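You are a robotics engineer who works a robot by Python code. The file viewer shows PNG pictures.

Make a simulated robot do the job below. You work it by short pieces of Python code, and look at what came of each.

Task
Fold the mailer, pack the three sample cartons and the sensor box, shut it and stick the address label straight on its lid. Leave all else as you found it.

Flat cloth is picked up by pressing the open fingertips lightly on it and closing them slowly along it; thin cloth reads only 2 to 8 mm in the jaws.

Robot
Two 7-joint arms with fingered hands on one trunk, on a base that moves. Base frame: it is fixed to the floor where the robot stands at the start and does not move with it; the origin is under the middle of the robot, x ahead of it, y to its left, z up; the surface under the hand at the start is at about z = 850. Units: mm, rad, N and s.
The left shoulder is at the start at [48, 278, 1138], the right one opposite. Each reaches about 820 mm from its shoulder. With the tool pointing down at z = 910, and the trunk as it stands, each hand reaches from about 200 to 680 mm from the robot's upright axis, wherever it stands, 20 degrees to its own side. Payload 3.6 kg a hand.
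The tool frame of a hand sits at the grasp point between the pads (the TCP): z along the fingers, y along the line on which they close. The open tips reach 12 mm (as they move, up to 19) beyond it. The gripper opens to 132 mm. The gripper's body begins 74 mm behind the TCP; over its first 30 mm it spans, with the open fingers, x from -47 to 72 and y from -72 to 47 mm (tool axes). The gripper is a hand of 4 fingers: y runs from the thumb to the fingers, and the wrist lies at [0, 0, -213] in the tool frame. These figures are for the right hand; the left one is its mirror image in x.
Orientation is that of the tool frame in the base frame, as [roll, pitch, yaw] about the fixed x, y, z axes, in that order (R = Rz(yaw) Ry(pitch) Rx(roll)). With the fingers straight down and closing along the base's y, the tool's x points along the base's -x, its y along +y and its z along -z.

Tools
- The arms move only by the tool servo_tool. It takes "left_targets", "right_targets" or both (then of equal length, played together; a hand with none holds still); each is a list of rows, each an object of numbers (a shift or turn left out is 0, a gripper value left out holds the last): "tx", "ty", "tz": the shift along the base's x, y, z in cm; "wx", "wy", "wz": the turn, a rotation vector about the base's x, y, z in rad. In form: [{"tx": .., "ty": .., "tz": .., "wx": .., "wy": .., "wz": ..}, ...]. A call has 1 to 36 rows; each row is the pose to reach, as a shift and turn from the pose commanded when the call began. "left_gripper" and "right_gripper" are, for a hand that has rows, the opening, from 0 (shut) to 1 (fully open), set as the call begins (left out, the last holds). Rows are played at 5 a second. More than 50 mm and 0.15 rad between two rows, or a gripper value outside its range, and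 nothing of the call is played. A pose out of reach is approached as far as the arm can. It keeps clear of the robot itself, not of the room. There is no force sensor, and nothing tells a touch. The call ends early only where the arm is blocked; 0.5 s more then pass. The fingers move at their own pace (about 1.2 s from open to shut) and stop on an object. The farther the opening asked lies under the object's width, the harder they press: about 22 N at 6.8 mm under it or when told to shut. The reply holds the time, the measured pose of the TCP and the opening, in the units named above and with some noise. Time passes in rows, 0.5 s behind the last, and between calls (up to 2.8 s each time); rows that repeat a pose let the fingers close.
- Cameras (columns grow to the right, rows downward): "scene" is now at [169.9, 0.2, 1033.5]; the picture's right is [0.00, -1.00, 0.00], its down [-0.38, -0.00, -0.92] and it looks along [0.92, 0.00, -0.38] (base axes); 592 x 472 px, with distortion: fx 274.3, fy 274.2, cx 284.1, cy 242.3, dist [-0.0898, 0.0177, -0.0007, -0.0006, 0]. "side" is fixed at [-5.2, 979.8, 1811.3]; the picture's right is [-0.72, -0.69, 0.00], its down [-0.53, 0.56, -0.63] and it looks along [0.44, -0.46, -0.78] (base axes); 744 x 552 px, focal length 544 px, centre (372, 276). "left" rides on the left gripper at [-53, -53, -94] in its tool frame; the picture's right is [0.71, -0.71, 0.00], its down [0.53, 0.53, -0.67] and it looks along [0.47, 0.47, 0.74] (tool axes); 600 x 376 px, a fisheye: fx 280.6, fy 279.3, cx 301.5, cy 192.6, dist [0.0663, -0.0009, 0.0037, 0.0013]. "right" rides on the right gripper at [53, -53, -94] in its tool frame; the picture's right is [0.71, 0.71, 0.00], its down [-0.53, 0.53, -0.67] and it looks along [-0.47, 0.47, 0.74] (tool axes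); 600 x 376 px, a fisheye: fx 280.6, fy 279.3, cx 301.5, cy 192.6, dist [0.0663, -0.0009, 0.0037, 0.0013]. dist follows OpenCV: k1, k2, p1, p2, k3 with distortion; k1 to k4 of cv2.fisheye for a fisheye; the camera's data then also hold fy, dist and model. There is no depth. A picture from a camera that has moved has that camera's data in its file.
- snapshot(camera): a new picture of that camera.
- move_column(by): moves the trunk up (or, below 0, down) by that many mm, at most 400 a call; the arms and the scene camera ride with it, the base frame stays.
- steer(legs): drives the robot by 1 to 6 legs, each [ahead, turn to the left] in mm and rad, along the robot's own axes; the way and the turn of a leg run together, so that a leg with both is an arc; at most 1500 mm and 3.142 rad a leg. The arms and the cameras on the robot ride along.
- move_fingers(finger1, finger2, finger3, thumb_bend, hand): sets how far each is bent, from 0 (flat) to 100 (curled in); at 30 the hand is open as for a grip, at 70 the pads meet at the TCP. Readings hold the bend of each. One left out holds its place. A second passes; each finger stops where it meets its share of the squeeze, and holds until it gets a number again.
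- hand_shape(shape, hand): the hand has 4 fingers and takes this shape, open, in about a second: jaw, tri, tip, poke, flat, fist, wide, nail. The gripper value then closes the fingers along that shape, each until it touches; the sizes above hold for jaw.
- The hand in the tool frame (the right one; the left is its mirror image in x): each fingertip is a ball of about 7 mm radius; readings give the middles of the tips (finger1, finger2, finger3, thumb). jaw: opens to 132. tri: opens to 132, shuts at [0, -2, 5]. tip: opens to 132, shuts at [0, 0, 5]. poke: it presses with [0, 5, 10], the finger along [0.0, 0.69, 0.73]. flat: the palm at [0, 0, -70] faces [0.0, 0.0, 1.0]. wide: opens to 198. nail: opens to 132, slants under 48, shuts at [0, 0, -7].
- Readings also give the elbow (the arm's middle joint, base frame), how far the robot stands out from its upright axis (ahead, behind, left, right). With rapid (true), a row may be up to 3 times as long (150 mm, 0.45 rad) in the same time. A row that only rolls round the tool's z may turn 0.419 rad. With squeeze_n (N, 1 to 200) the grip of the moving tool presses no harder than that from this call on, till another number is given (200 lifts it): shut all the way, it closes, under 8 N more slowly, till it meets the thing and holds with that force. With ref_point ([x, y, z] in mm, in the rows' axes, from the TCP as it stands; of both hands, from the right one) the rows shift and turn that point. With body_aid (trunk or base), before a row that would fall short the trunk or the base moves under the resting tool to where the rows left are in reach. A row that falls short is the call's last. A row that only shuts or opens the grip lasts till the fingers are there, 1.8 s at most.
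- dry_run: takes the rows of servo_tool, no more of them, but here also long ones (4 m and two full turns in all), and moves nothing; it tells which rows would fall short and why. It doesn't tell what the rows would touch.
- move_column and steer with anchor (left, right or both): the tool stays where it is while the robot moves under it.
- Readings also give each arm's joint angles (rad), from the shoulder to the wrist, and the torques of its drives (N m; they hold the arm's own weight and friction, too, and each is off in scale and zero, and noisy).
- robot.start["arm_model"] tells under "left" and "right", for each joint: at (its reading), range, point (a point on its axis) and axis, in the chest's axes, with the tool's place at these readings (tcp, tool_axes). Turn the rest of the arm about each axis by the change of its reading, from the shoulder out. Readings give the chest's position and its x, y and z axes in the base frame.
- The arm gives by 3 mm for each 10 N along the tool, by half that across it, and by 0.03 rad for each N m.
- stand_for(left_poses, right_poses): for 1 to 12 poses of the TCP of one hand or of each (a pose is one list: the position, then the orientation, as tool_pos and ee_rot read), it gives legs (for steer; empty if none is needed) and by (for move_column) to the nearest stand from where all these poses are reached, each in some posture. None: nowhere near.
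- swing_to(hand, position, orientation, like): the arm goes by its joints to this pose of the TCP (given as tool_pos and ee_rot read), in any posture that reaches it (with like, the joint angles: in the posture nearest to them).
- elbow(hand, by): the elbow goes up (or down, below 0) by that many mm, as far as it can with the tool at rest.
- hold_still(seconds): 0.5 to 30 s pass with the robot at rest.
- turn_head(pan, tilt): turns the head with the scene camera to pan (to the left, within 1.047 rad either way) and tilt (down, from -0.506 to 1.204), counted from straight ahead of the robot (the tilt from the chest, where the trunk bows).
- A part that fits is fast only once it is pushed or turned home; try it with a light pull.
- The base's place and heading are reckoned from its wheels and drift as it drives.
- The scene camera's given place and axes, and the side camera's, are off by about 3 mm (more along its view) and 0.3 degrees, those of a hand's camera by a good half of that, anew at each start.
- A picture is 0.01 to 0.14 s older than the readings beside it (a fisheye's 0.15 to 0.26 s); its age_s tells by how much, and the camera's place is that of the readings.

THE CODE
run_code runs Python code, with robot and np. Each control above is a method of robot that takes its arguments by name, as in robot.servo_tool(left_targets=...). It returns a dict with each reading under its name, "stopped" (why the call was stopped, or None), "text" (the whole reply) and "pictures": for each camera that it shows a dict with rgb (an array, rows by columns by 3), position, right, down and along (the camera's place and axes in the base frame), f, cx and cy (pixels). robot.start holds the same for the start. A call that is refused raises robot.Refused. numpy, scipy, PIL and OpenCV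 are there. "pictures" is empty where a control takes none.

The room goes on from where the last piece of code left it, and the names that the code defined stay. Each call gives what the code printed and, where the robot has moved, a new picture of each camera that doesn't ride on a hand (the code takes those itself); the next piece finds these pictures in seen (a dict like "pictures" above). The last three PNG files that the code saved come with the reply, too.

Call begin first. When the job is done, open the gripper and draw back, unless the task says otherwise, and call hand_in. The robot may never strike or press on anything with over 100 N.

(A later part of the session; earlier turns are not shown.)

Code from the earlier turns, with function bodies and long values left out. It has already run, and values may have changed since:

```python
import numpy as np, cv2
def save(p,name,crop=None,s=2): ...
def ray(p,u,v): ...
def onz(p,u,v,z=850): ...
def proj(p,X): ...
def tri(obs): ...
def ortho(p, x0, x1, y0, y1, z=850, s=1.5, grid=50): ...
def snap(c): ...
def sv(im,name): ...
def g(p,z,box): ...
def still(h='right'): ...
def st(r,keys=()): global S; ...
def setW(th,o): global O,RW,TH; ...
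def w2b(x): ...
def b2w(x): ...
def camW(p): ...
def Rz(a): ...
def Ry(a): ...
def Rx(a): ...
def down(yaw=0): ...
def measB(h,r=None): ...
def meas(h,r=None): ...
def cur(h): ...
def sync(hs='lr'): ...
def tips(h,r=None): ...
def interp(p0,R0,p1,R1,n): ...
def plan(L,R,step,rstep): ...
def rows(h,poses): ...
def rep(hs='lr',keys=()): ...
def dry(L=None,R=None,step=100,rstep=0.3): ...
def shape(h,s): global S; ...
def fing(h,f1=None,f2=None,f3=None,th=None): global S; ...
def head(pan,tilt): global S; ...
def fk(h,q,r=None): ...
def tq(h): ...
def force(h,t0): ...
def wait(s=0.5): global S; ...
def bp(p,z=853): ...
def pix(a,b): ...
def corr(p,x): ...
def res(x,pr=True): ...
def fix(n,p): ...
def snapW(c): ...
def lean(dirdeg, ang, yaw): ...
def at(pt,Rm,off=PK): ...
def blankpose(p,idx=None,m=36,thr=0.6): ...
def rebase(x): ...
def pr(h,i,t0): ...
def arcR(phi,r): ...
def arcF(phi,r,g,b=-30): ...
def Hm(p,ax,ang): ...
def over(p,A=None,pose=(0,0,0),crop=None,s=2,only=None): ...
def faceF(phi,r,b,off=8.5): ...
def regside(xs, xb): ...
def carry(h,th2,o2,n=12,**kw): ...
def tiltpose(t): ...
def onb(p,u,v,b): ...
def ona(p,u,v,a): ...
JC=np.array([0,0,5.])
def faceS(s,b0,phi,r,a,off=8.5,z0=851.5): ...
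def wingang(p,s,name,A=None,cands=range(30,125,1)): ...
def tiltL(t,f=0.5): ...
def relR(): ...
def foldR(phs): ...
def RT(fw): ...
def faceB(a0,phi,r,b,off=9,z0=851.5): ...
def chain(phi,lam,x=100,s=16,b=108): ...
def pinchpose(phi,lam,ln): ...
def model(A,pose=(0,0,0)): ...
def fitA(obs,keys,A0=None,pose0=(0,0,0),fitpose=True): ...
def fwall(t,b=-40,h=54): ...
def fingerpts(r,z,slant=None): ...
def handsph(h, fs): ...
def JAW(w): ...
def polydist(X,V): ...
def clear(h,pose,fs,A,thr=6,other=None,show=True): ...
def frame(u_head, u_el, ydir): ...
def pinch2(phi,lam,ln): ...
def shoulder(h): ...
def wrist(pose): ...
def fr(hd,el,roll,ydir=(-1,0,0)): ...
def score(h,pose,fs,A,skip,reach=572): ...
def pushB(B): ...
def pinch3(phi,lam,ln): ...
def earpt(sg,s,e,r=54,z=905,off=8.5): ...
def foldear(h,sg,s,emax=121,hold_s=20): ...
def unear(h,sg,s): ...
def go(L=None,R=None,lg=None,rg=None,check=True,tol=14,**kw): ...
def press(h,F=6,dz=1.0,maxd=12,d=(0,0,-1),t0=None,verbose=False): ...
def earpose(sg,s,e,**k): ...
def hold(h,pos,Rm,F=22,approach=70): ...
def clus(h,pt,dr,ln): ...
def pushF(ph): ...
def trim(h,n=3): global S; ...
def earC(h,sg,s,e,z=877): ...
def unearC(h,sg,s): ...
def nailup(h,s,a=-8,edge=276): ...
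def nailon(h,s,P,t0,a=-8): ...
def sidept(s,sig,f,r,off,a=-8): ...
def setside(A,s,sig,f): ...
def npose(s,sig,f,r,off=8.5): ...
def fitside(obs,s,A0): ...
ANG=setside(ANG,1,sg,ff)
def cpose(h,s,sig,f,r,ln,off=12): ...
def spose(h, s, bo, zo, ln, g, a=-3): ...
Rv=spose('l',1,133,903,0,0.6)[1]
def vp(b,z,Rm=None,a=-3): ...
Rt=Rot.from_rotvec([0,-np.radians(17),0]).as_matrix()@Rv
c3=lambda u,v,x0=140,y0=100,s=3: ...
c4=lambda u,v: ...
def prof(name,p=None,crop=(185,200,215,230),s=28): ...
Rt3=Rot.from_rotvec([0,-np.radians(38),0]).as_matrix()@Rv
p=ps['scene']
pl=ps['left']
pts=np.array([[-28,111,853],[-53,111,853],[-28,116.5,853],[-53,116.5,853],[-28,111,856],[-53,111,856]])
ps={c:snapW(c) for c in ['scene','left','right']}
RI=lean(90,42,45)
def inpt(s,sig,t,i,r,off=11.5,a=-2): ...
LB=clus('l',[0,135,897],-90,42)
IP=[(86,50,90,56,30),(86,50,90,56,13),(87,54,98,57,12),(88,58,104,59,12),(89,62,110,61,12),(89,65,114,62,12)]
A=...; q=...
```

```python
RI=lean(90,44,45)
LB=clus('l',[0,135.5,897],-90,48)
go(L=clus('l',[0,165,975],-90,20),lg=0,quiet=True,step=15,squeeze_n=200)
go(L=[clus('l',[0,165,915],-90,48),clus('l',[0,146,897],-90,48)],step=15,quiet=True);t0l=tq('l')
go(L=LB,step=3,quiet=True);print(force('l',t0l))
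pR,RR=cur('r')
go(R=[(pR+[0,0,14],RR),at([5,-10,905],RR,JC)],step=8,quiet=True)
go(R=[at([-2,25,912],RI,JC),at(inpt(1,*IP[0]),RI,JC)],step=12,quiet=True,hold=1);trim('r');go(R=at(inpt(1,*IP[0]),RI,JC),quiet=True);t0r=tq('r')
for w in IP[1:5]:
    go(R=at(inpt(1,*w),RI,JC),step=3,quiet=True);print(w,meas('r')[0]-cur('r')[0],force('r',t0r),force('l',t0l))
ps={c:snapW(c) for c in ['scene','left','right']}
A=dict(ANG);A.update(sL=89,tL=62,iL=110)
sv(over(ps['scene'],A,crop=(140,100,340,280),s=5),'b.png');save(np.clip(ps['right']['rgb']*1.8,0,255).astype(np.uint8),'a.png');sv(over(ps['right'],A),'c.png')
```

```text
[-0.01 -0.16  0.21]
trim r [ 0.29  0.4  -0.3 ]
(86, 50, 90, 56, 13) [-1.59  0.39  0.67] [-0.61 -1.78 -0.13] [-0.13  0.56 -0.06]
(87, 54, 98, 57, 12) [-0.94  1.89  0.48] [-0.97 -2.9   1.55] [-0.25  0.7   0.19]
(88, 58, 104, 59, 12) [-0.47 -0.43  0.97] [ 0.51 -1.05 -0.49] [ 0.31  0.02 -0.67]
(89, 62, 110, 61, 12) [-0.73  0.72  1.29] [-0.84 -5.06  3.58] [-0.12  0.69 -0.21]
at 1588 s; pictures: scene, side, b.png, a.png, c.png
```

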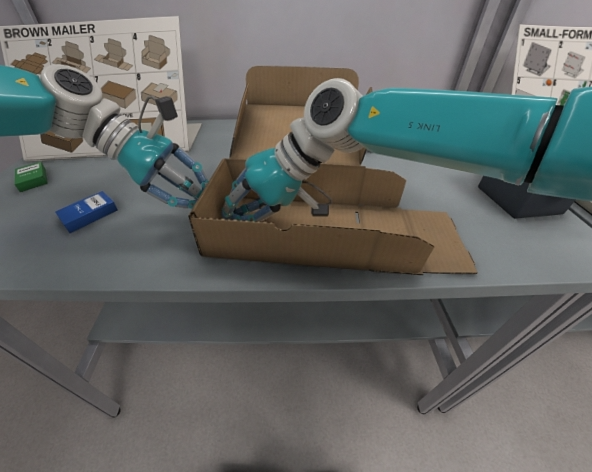

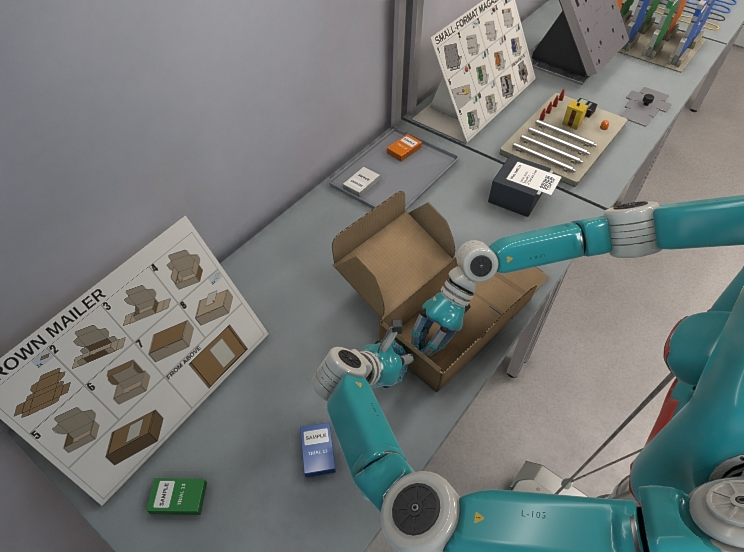

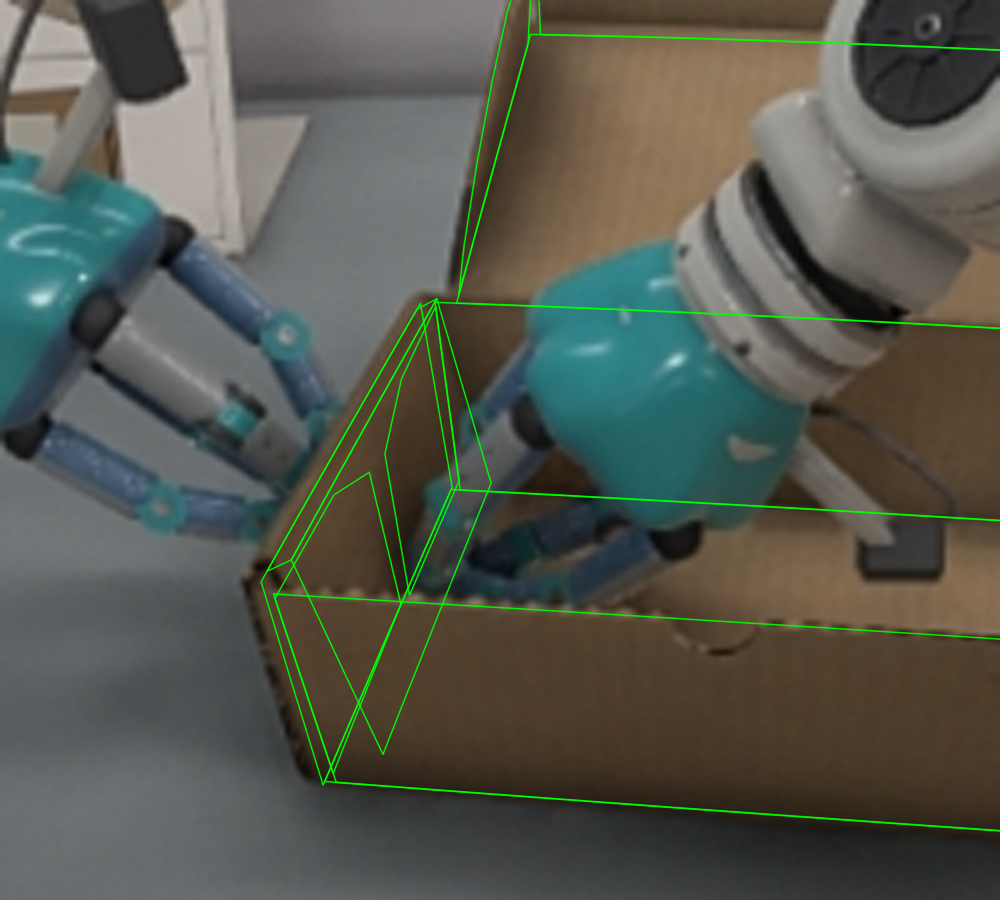

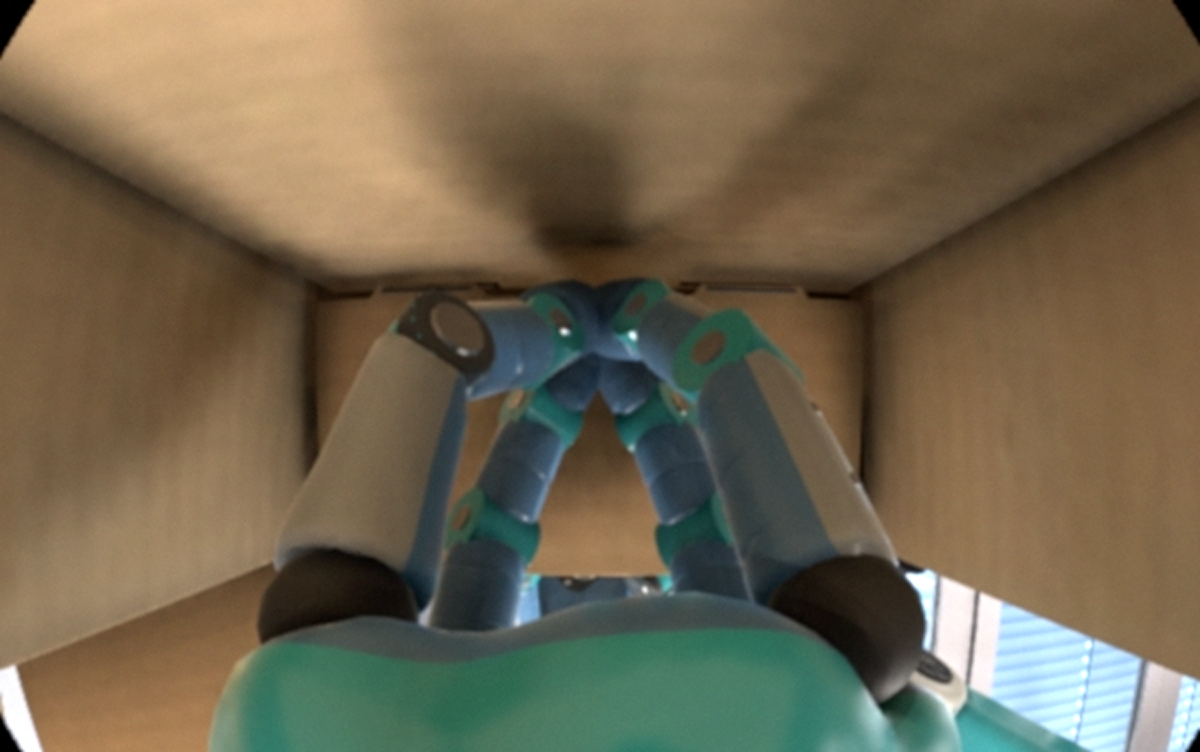

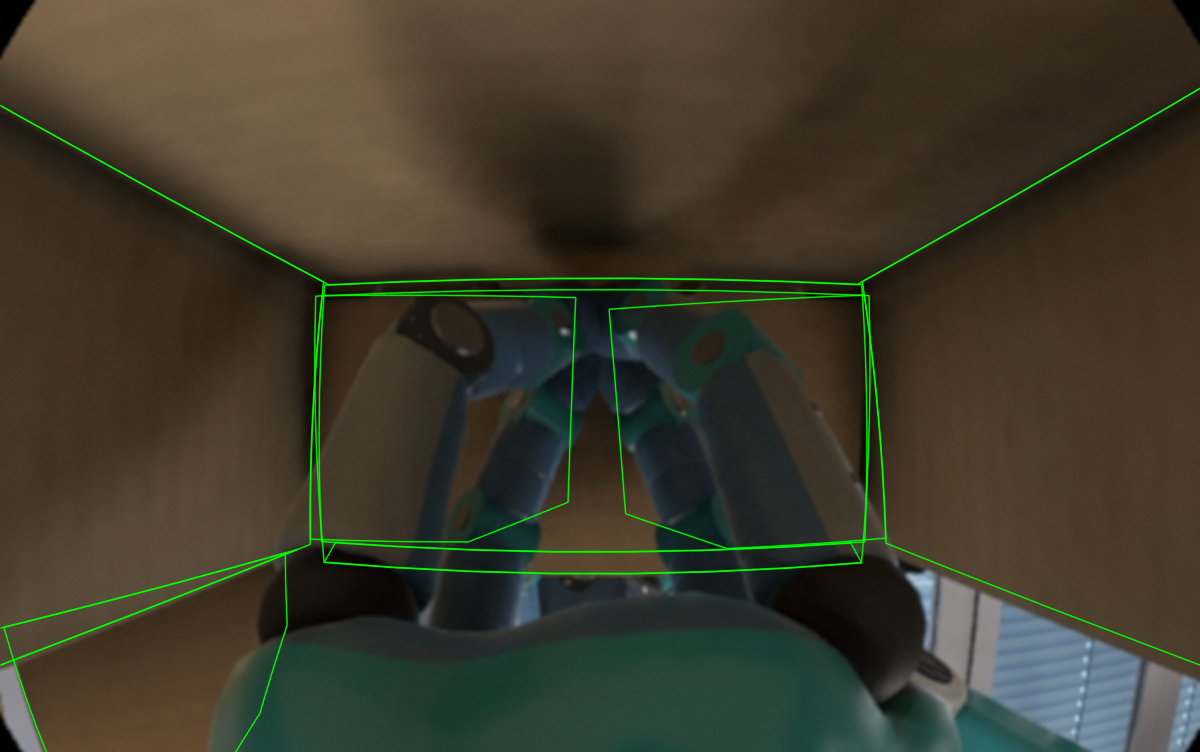

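```python
def tabv(n=3):
    im=np.mean([snap('right')['rgb'].astype(float) for _ in range(n)],0)
    a=np.hstack([im[132:158,170:260],im[132:158,330:420]])
    return np.clip(cv2.resize(a,None,fx=8,fy=8,interpolation=cv2.INTER_CUBIC)*2.4,0,255).astype(np.uint8)
ims=[tabv()]
for b,z in((96,869.5),(98,868.5),(100,868),(102,868),(104,868)):
    go(R=at([-2,b,z],RI,JC),quiet=True,hold=1);fr=force('r',t0r);print(b,meas('r')[0]-cur('r')[0],fr,force('l',t0l));ims.append(tabv())
    if fr[1]<-9: break
sv(np.vstack(ims),'a.png')
ps={c:snapW(c) for c in ['scene','left']}
sv(over(ps['scene'],A,crop=(140,100,340,280),s=5),'b.png');prof('c.png',crop=(180,195,215,230),s=24)
```

```text
96 [-1.03 -0.19 -0.1 ] [-1.39 -4.75  2.39] [-0.18  0.93  0.  ]
98 [-0.94 -0.39  0.7 ] [-1.13 -4.57  3.07] [-0.28  1.44  0.24]
100 [-1.76 -0.6   1.6 ] [-0.41 -5.04  2.33] [-0.04  1.22  0.21]
102 [-0.86 -1.29 -0.7 ] [-0.12 -3.69  2.16] [ 0.41  1.6  -0.27]
104 [-0.98 -0.49  1.3 ] [-0.13 -5.77  0.88] [0.04 2.3  0.05]
at 1592 s; pictures: scene, side, a.png, b.png, c.png
```

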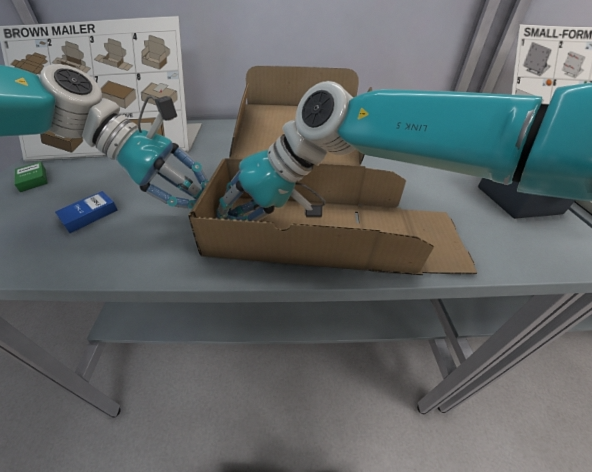

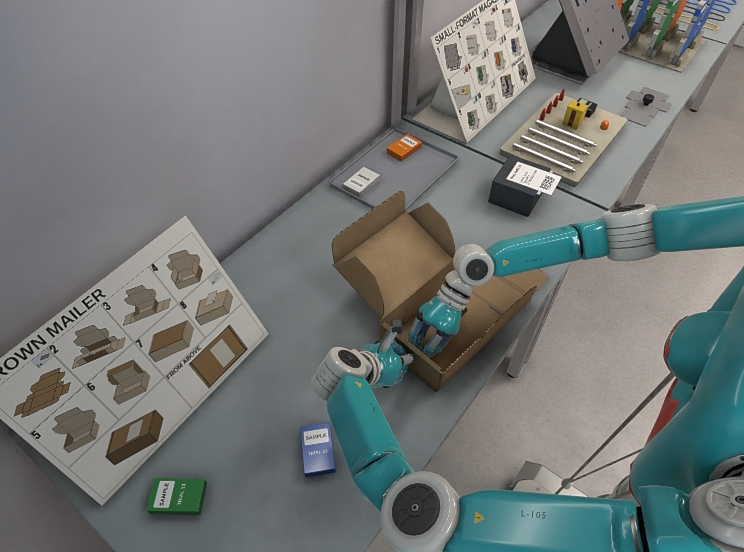

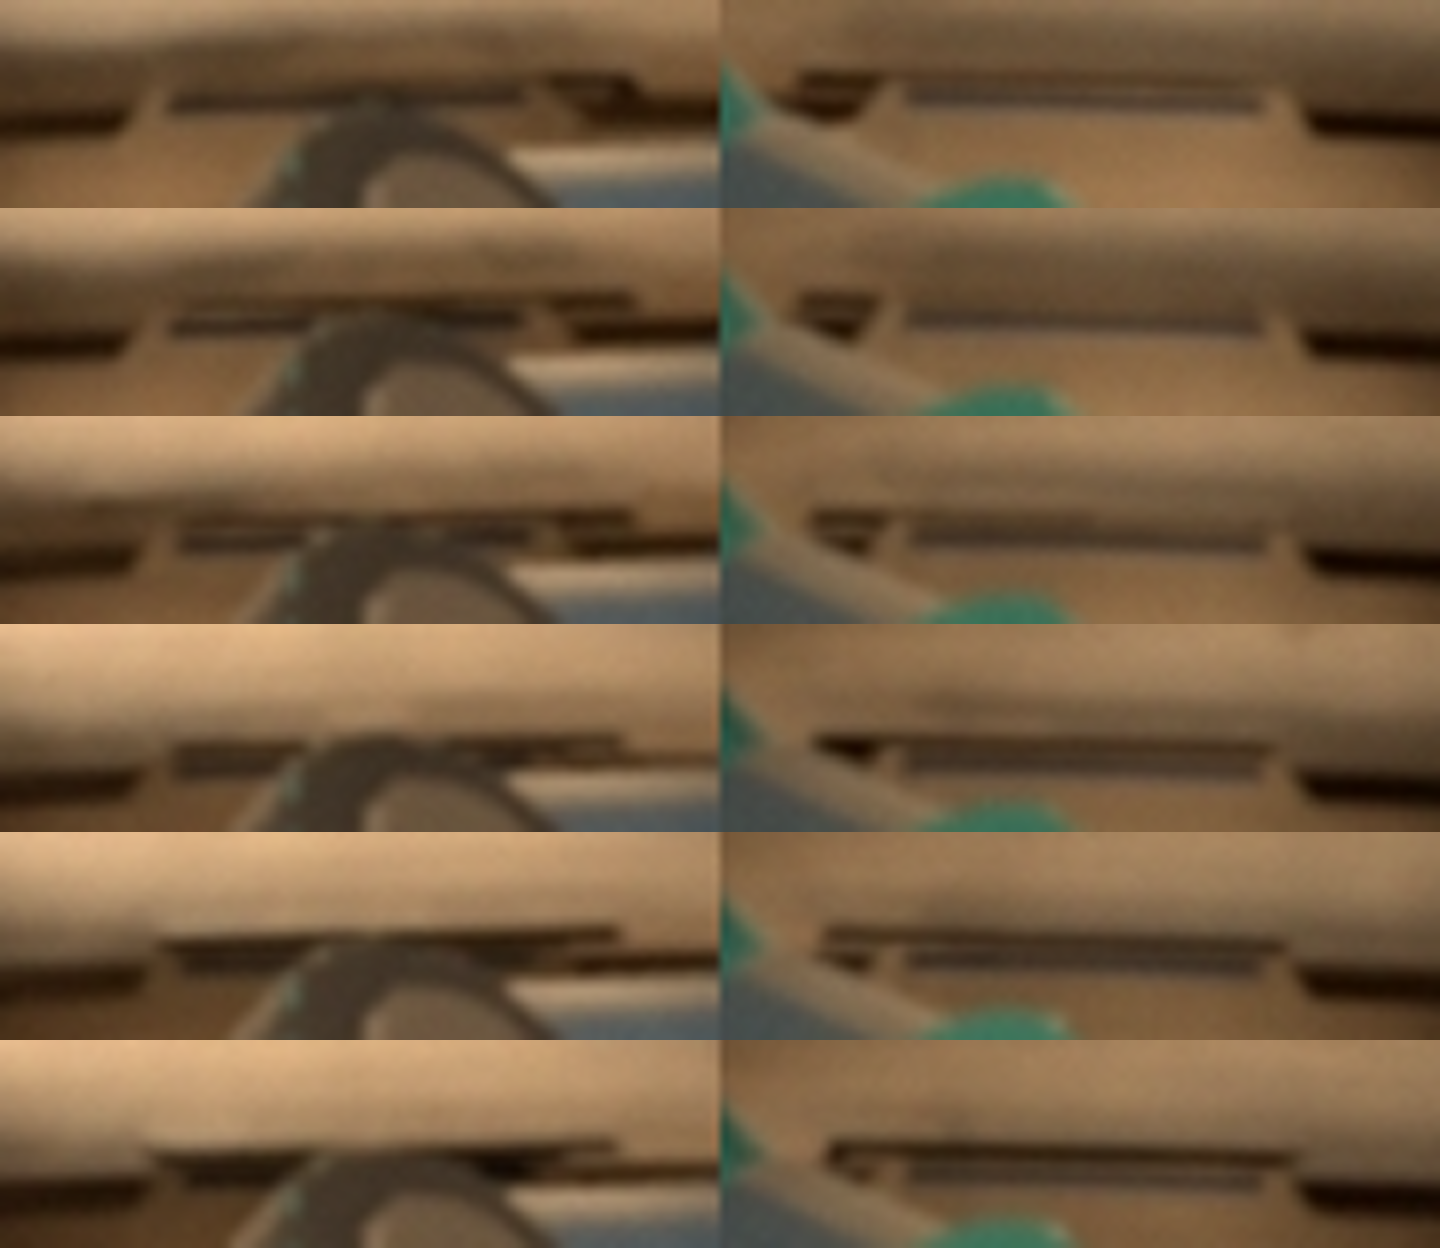

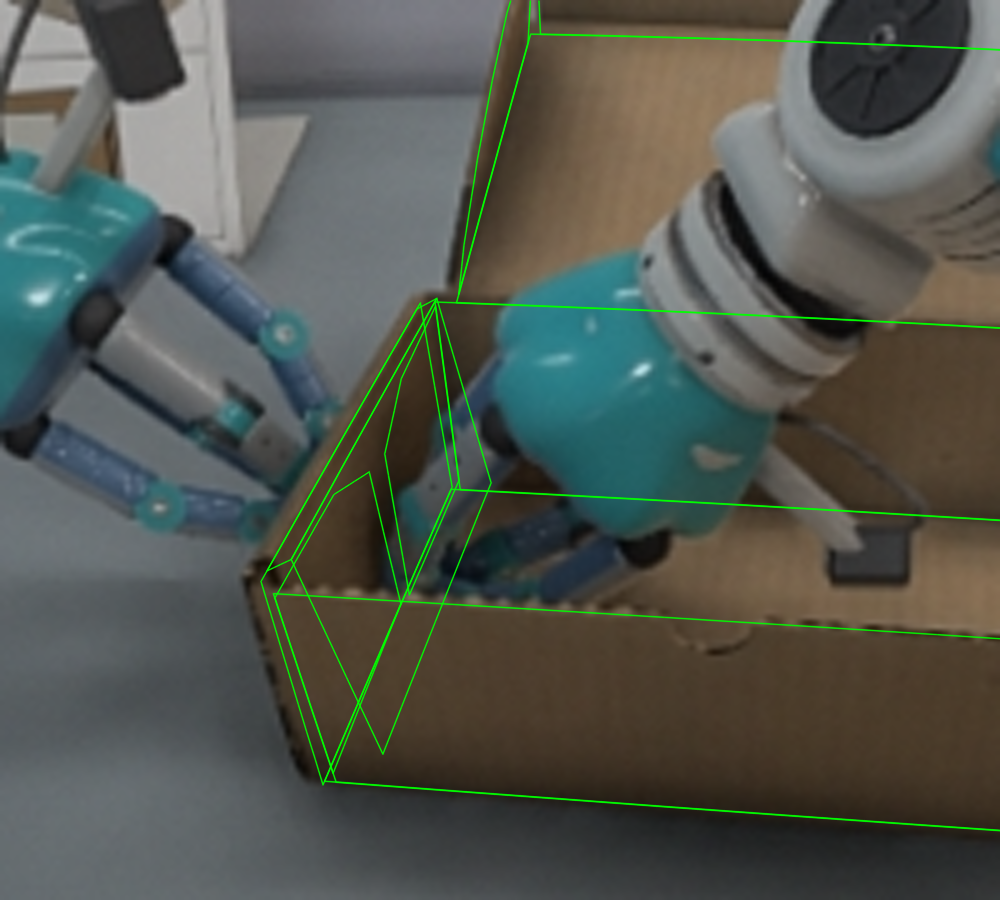

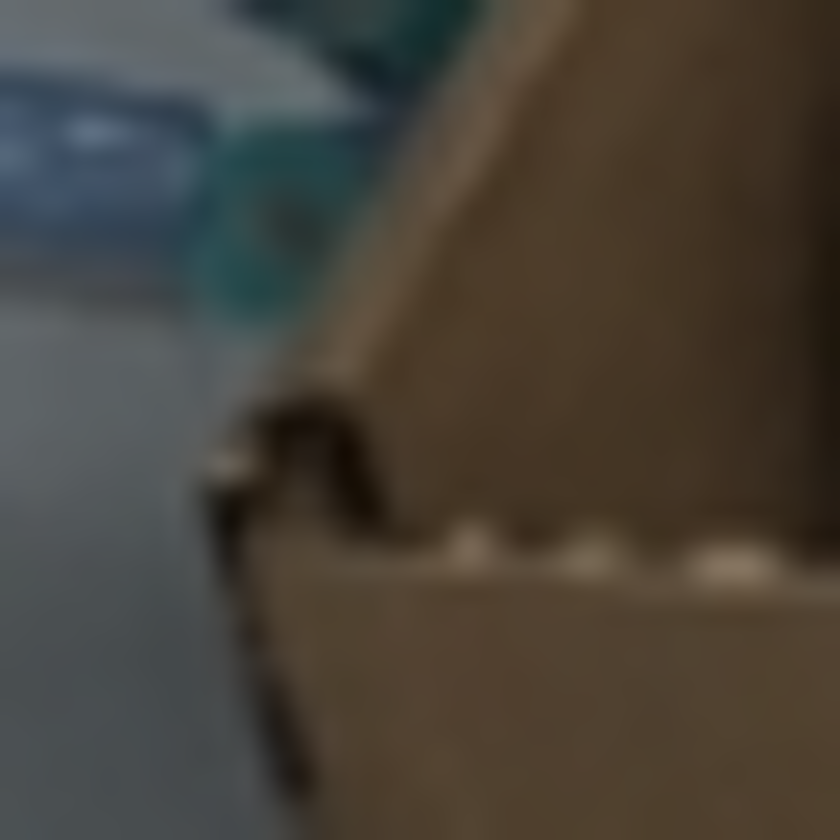

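```python
go(R=at([-2,103.5,866],RI,JC),quiet=True)
press('r',14,dz=1.5,maxd=18,t0=t0r)
ims=[tabv()]
go(L=[clus('l',[0,150,900],-90,48),clus('l',[0,150,950],-90,35),clus('l',[0,118,955],-90,22)],step=8,quiet=True,hold=1)
ims.append(tabv());sv(np.vstack(ims),'a.png')
ps={c:snapW(c) for c in ['scene','left','right']}
A=dict(ANG);A.update(sL=90,tL=65,iL=115)
sv(over(ps['scene'],A,pose=(1,3,0),crop=(140,100,340,280),s=5),'b.png');sv(over(ps['left'],A,pose=(1,3,0)),'c.png')
```

```text
press r at [ -2.   100.03 860.6 ] meas [ -2.77  98.23 866.2 ] F [-1.34 -7.85 14.27]
at 1599 s; pictures: scene, side, a.png, b.png, c.png
```

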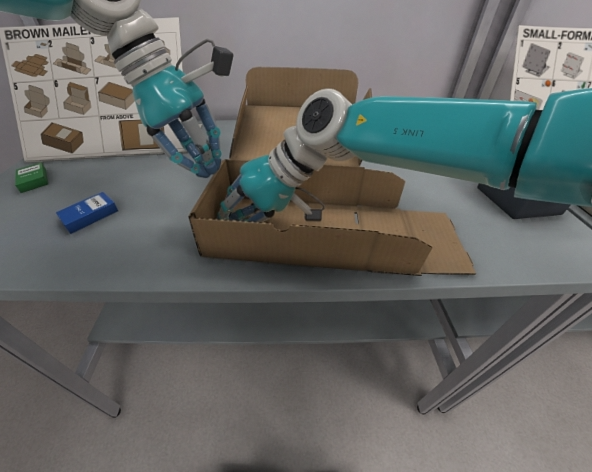

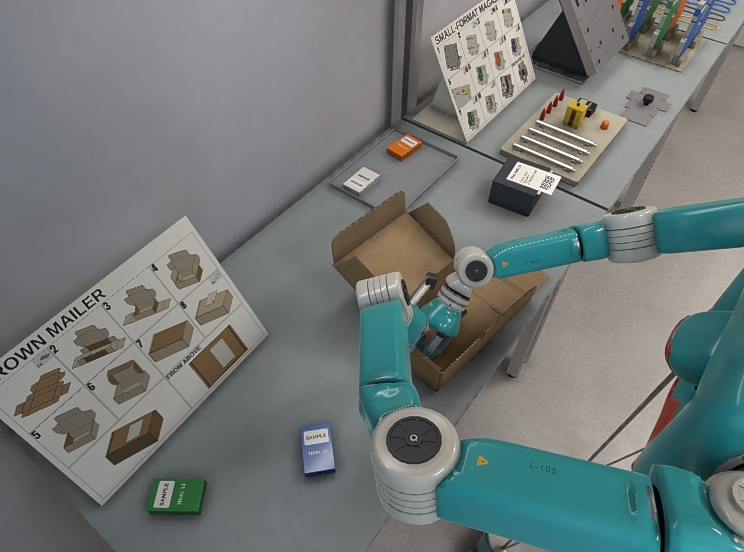

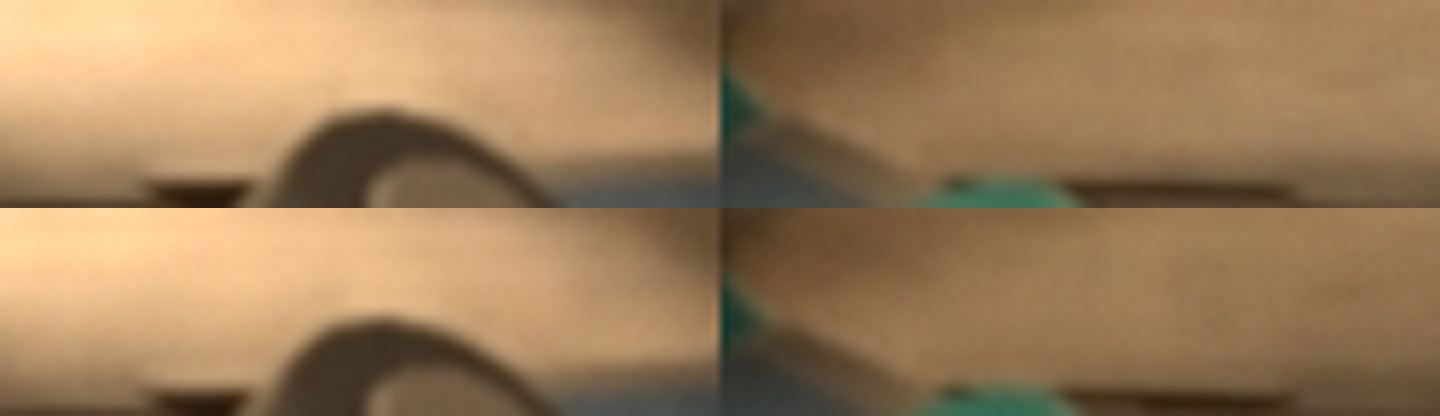

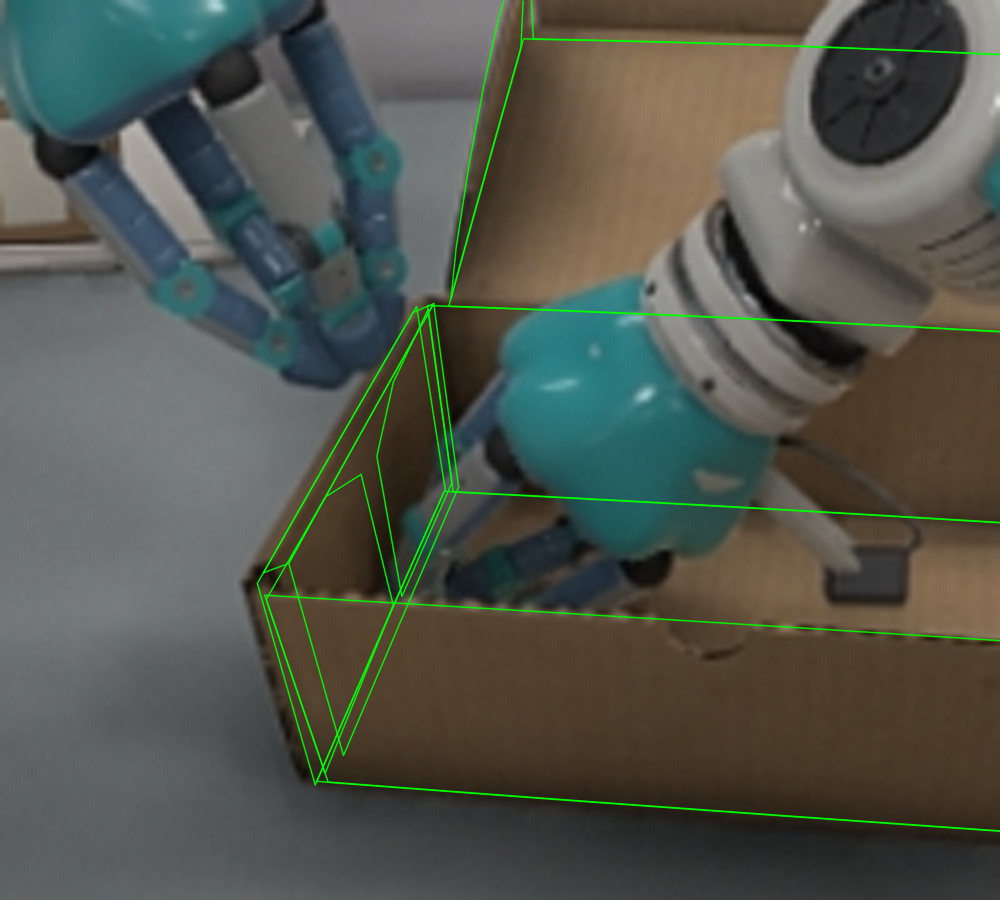

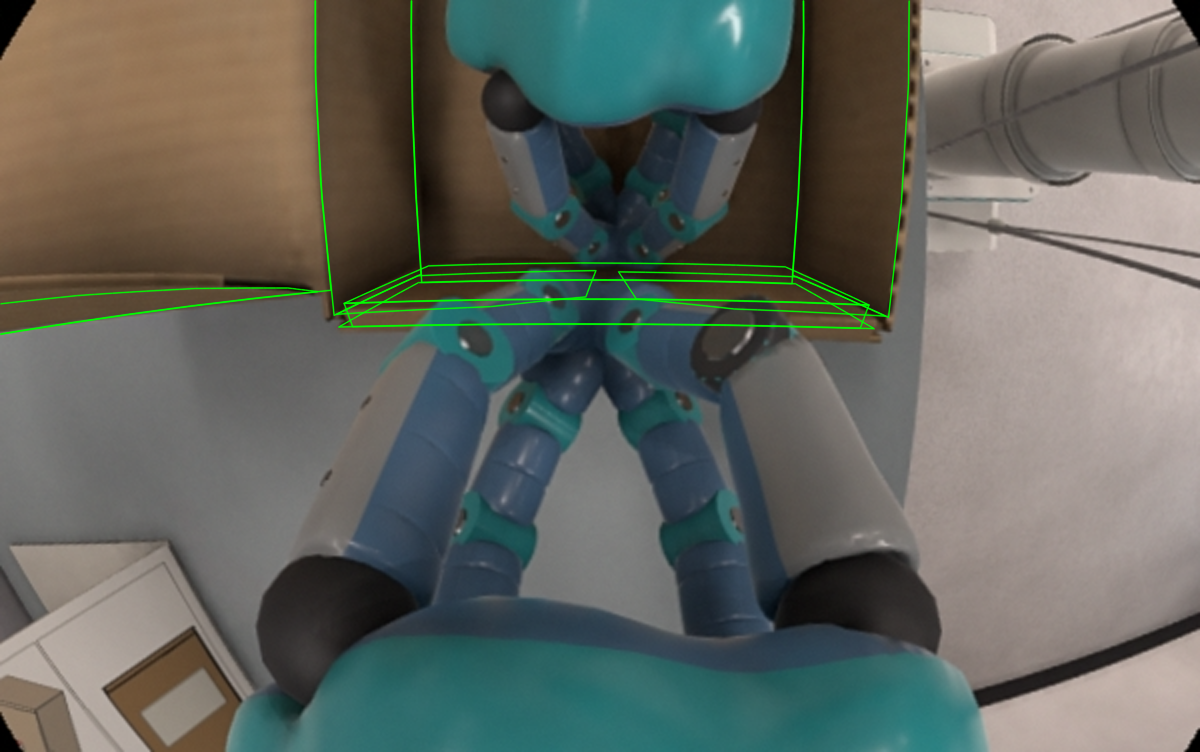

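```python
q=tri([ps['scene'],ps['left']],[c3(273,561,140,100,5),(878/2,333/2)]) if 0 else None
def tabv(n=3,y0=146):
    im=np.mean([snap('right')['rgb'].astype(float) for _ in range(n)],0)
    a=np.hstack([im[y0:y0+26,170:260],im[y0:y0+26,330:420]])
    return np.clip(cv2.resize(a,None,fx=8,fy=8,interpolation=cv2.INTER_CUBIC)*2.6,0,255).astype(np.uint8)
print(snapW('right')['position'])
go(L=clus('l',[-2,113.5,946],-90,22),step=4,quiet=True,hold=1);t0l=tq('l');print(tips('l'))
ims=[tabv()]
for z in range(944,916,-2):
    go(L=clus('l',[-2,113.5,z],-90,22),quiet=True);f=force('l',t0l);print(z,tips('l')[1],f)
    if f[2]>5 and z%4==0: ims.append(tabv())
    if f[2]>26: break
ims.append(tabv());sv(np.vstack(ims),'a.png')
ps={c:snapW(c) for c in ['scene','left','right']}
sv(over(ps['scene'],A,pose=(1,3,0),crop=(140,100,340,280),s=5),'b.png');prof('c.png',crop=(180,195,215,230),s=24)
```

```text
[ -2.64 -22.05 881.16]
[[  2.7  109.36 945.72]
 [  2.33 117.57 942.83]
 [ -5.09 116.82 943.07]
 [ -4.73 110.7  946.62]]
944 [  3.23 118.68 941.23] [-0.41  0.2   0.67]
942 [  2.83 117.57 939.63] [-0.19  0.07  0.2 ]
940 [  3.85 116.27 938.13] [-0.19 -0.41  0.94]
938 [  3.56 116.36 938.03] [ 0.67 -0.96  4.01]
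936 [  3.66 116.46 937.73] [-2.02 -0.08  8.83]
934 [  2.94 116.54 936.62] [-2.45 -0.25 10.74]
932 [  3.65 116.04 937.32] [-3.75  0.6  14.06]
930 [  3.94 114.86 934.52] [-0.72 -1.3  13.22]
928 [  4.04 114.86 934.42] [-3.72 -0.96 17.45]
926 [  3.94 114.84 934.31] [-5.59 -1.18 22.14]
924 [  3.93 114.84 934.21] [-5.4  -1.54 23.99]
  l [ -0.9 114.  940.7] err [ 1.1 -1.3 14.1] rerr [-0.2 -0.3  0.3] w 0.0 q [ 1.24  0.65 -1.39  1.29 -1.39  1.04 -1.68]
[]
Traceback (most recent call last):
  File "code123", line 10, in <module>
    go(L=clus('l',[-2,113.5,z],-90,22),quiet=True);f=force('l',t0l);print(z,tips('l')[1],f)
    ~~^^^^^^^^^^^^^^^^^^^^^^^^^^^^^^^^^^^^^^^^^^^^
  File "code76", line 14, in go
    rep(h);print([l for l in S['text'].split('\n') if 'short' in l]);raise RuntimeError('off target '+h)
                                                                     ^^^^^^^^^^^^^^^^^^^^^^^^^^^^^^^^^^^
RuntimeError: off target l
at 1607 s; pictures: scene, side
```

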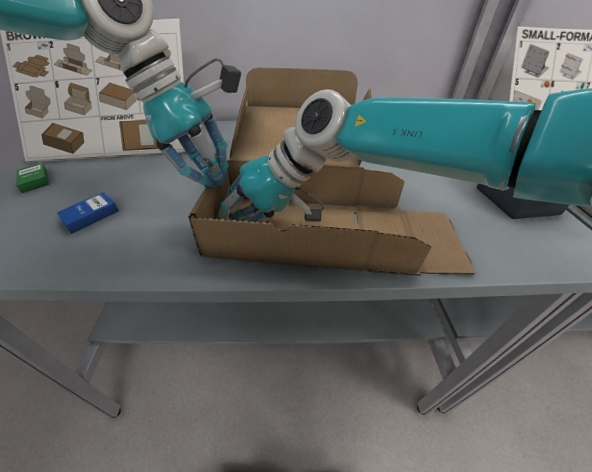

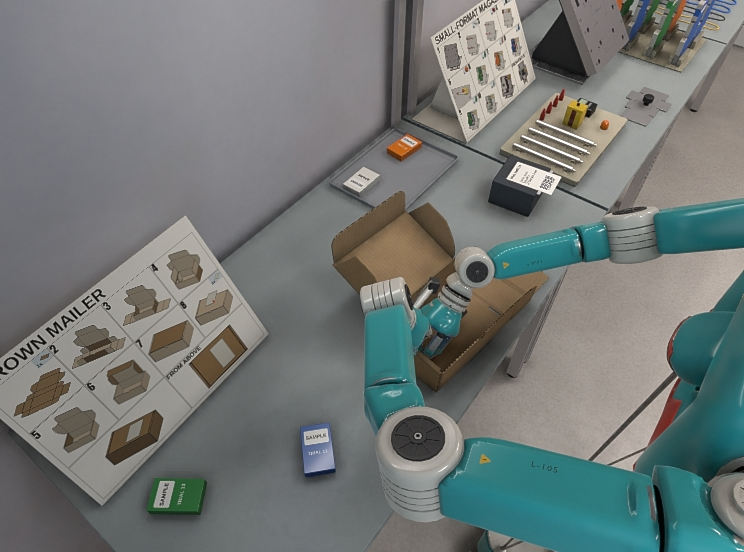

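```python
print(force('l',t0l),tips('l')[1],force('r',t0r))
ims.append(tabv());sv(np.vstack(ims),'a.png')
ps={c:snapW(c) for c in ['scene','left','right']}
save(ps['left'],'b.png');prof('c.png',crop=(180,195,215,230),s=24)
```

```text
[-7.23  1.17 29.62] [  2.84 115.95 934.12] [ 3.41 -4.84 10.76]
at 1607 s; pictures: a.png, b.png, c.png
```

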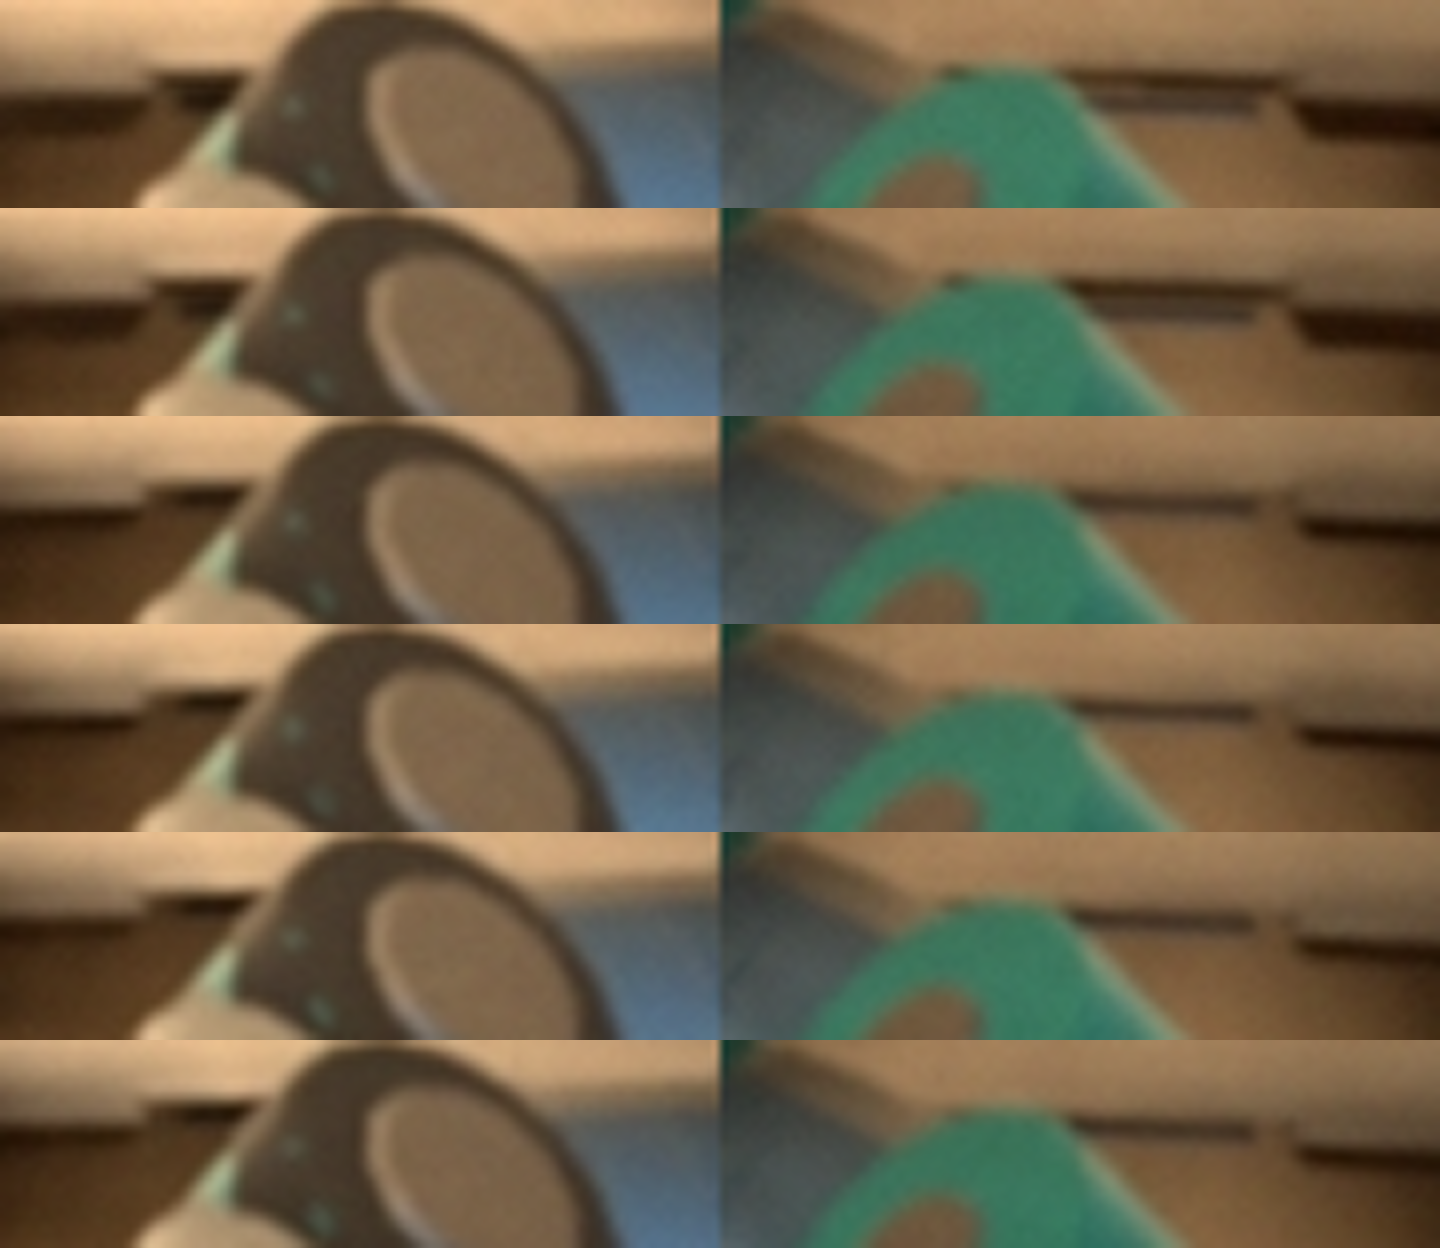

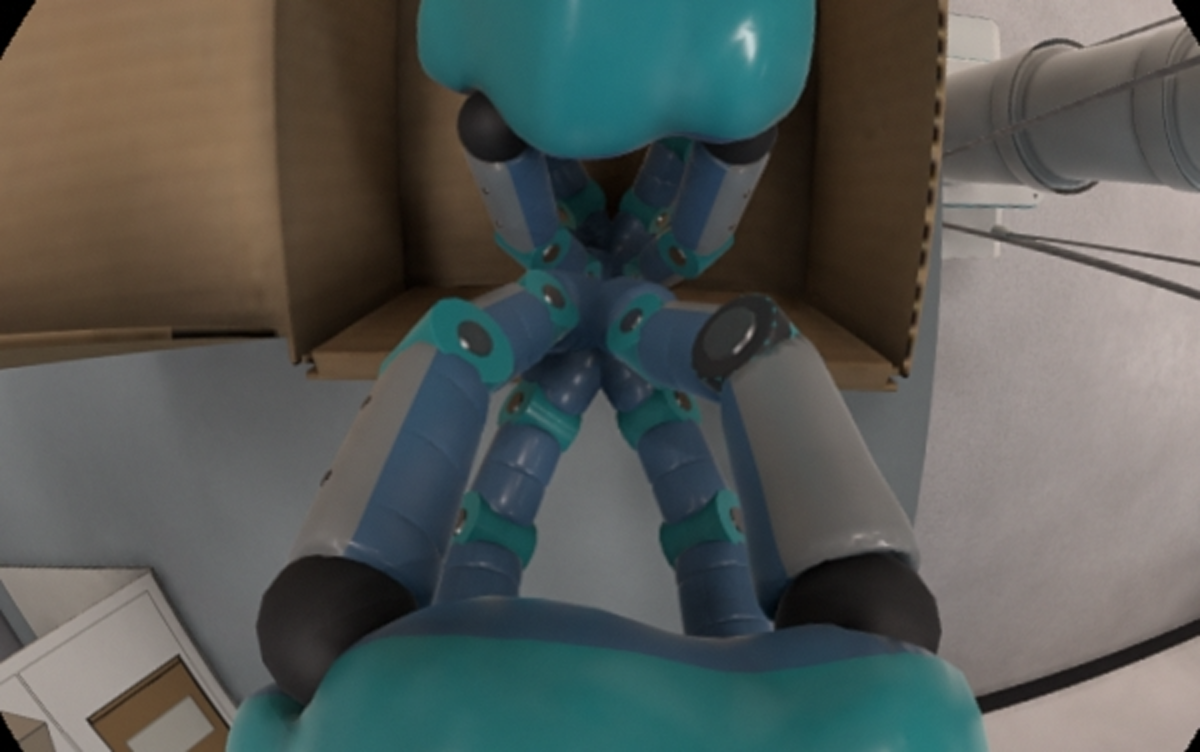

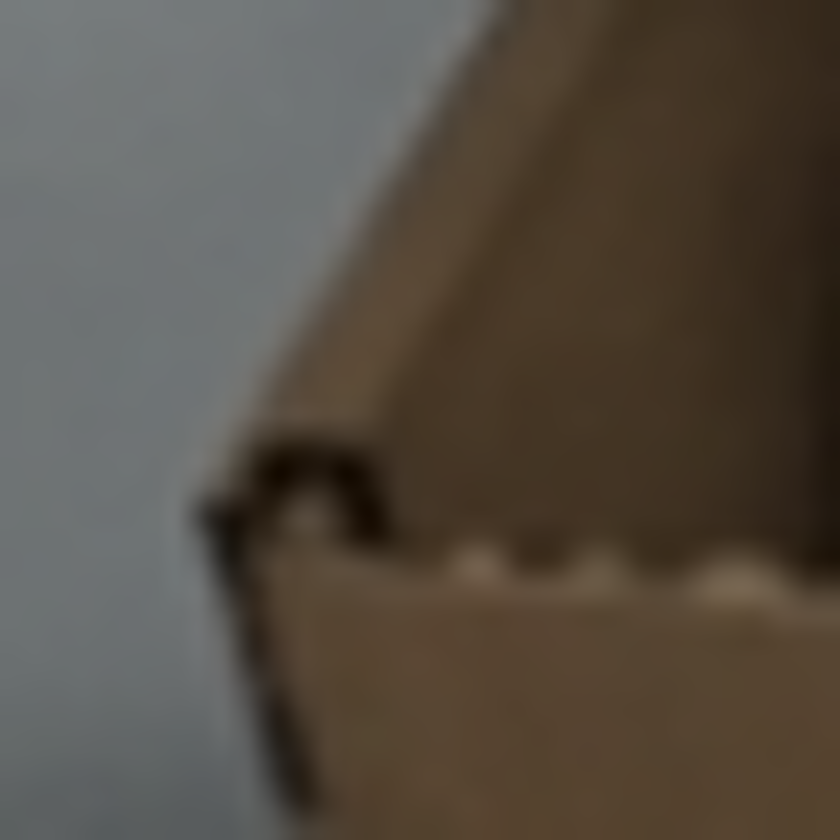

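```python
wait(25);ims=[tabv()];print(force('l',t0l),tips('l')[1])
# let the inner wall rest on the slot edge while still pressed down
go(R=at([-2,103,868],RI,JC),quiet=True,tol=20)
go(R=at([-2,96,870],RI,JC),step=2,quiet=True);ims.append(tabv(y0=132));print(force('r',t0r))
for z in (930,938,946):
    go(L=clus('l',[-2,113.5,z],-90,22),step=4,quiet=True,hold=1);print(force('l',t0l),tips('l')[1]);ims.append(tabv(y0=132))
wait(3);ims.append(tabv(y0=132))
sv(np.vstack(ims),'a.png');save(snapW('left'),'b.png');prof('c.png',crop=(180,195,215,230),s=24)
```

```text
[-6.23  0.25 27.71] [  2.83 115.86 934.12]
[ 0.21 -2.99  1.24]
[-2.44 -1.88 14.77] [  3.02 116.46 934.31]
[ 0.69 -1.23  1.66] [  3.89 117.08 935.5 ]
[ 0.67 -0.82 -1.41] [  3.69 117.8  943.41]
at 1640 s; pictures: scene, side, a.png, b.png, c.png
```

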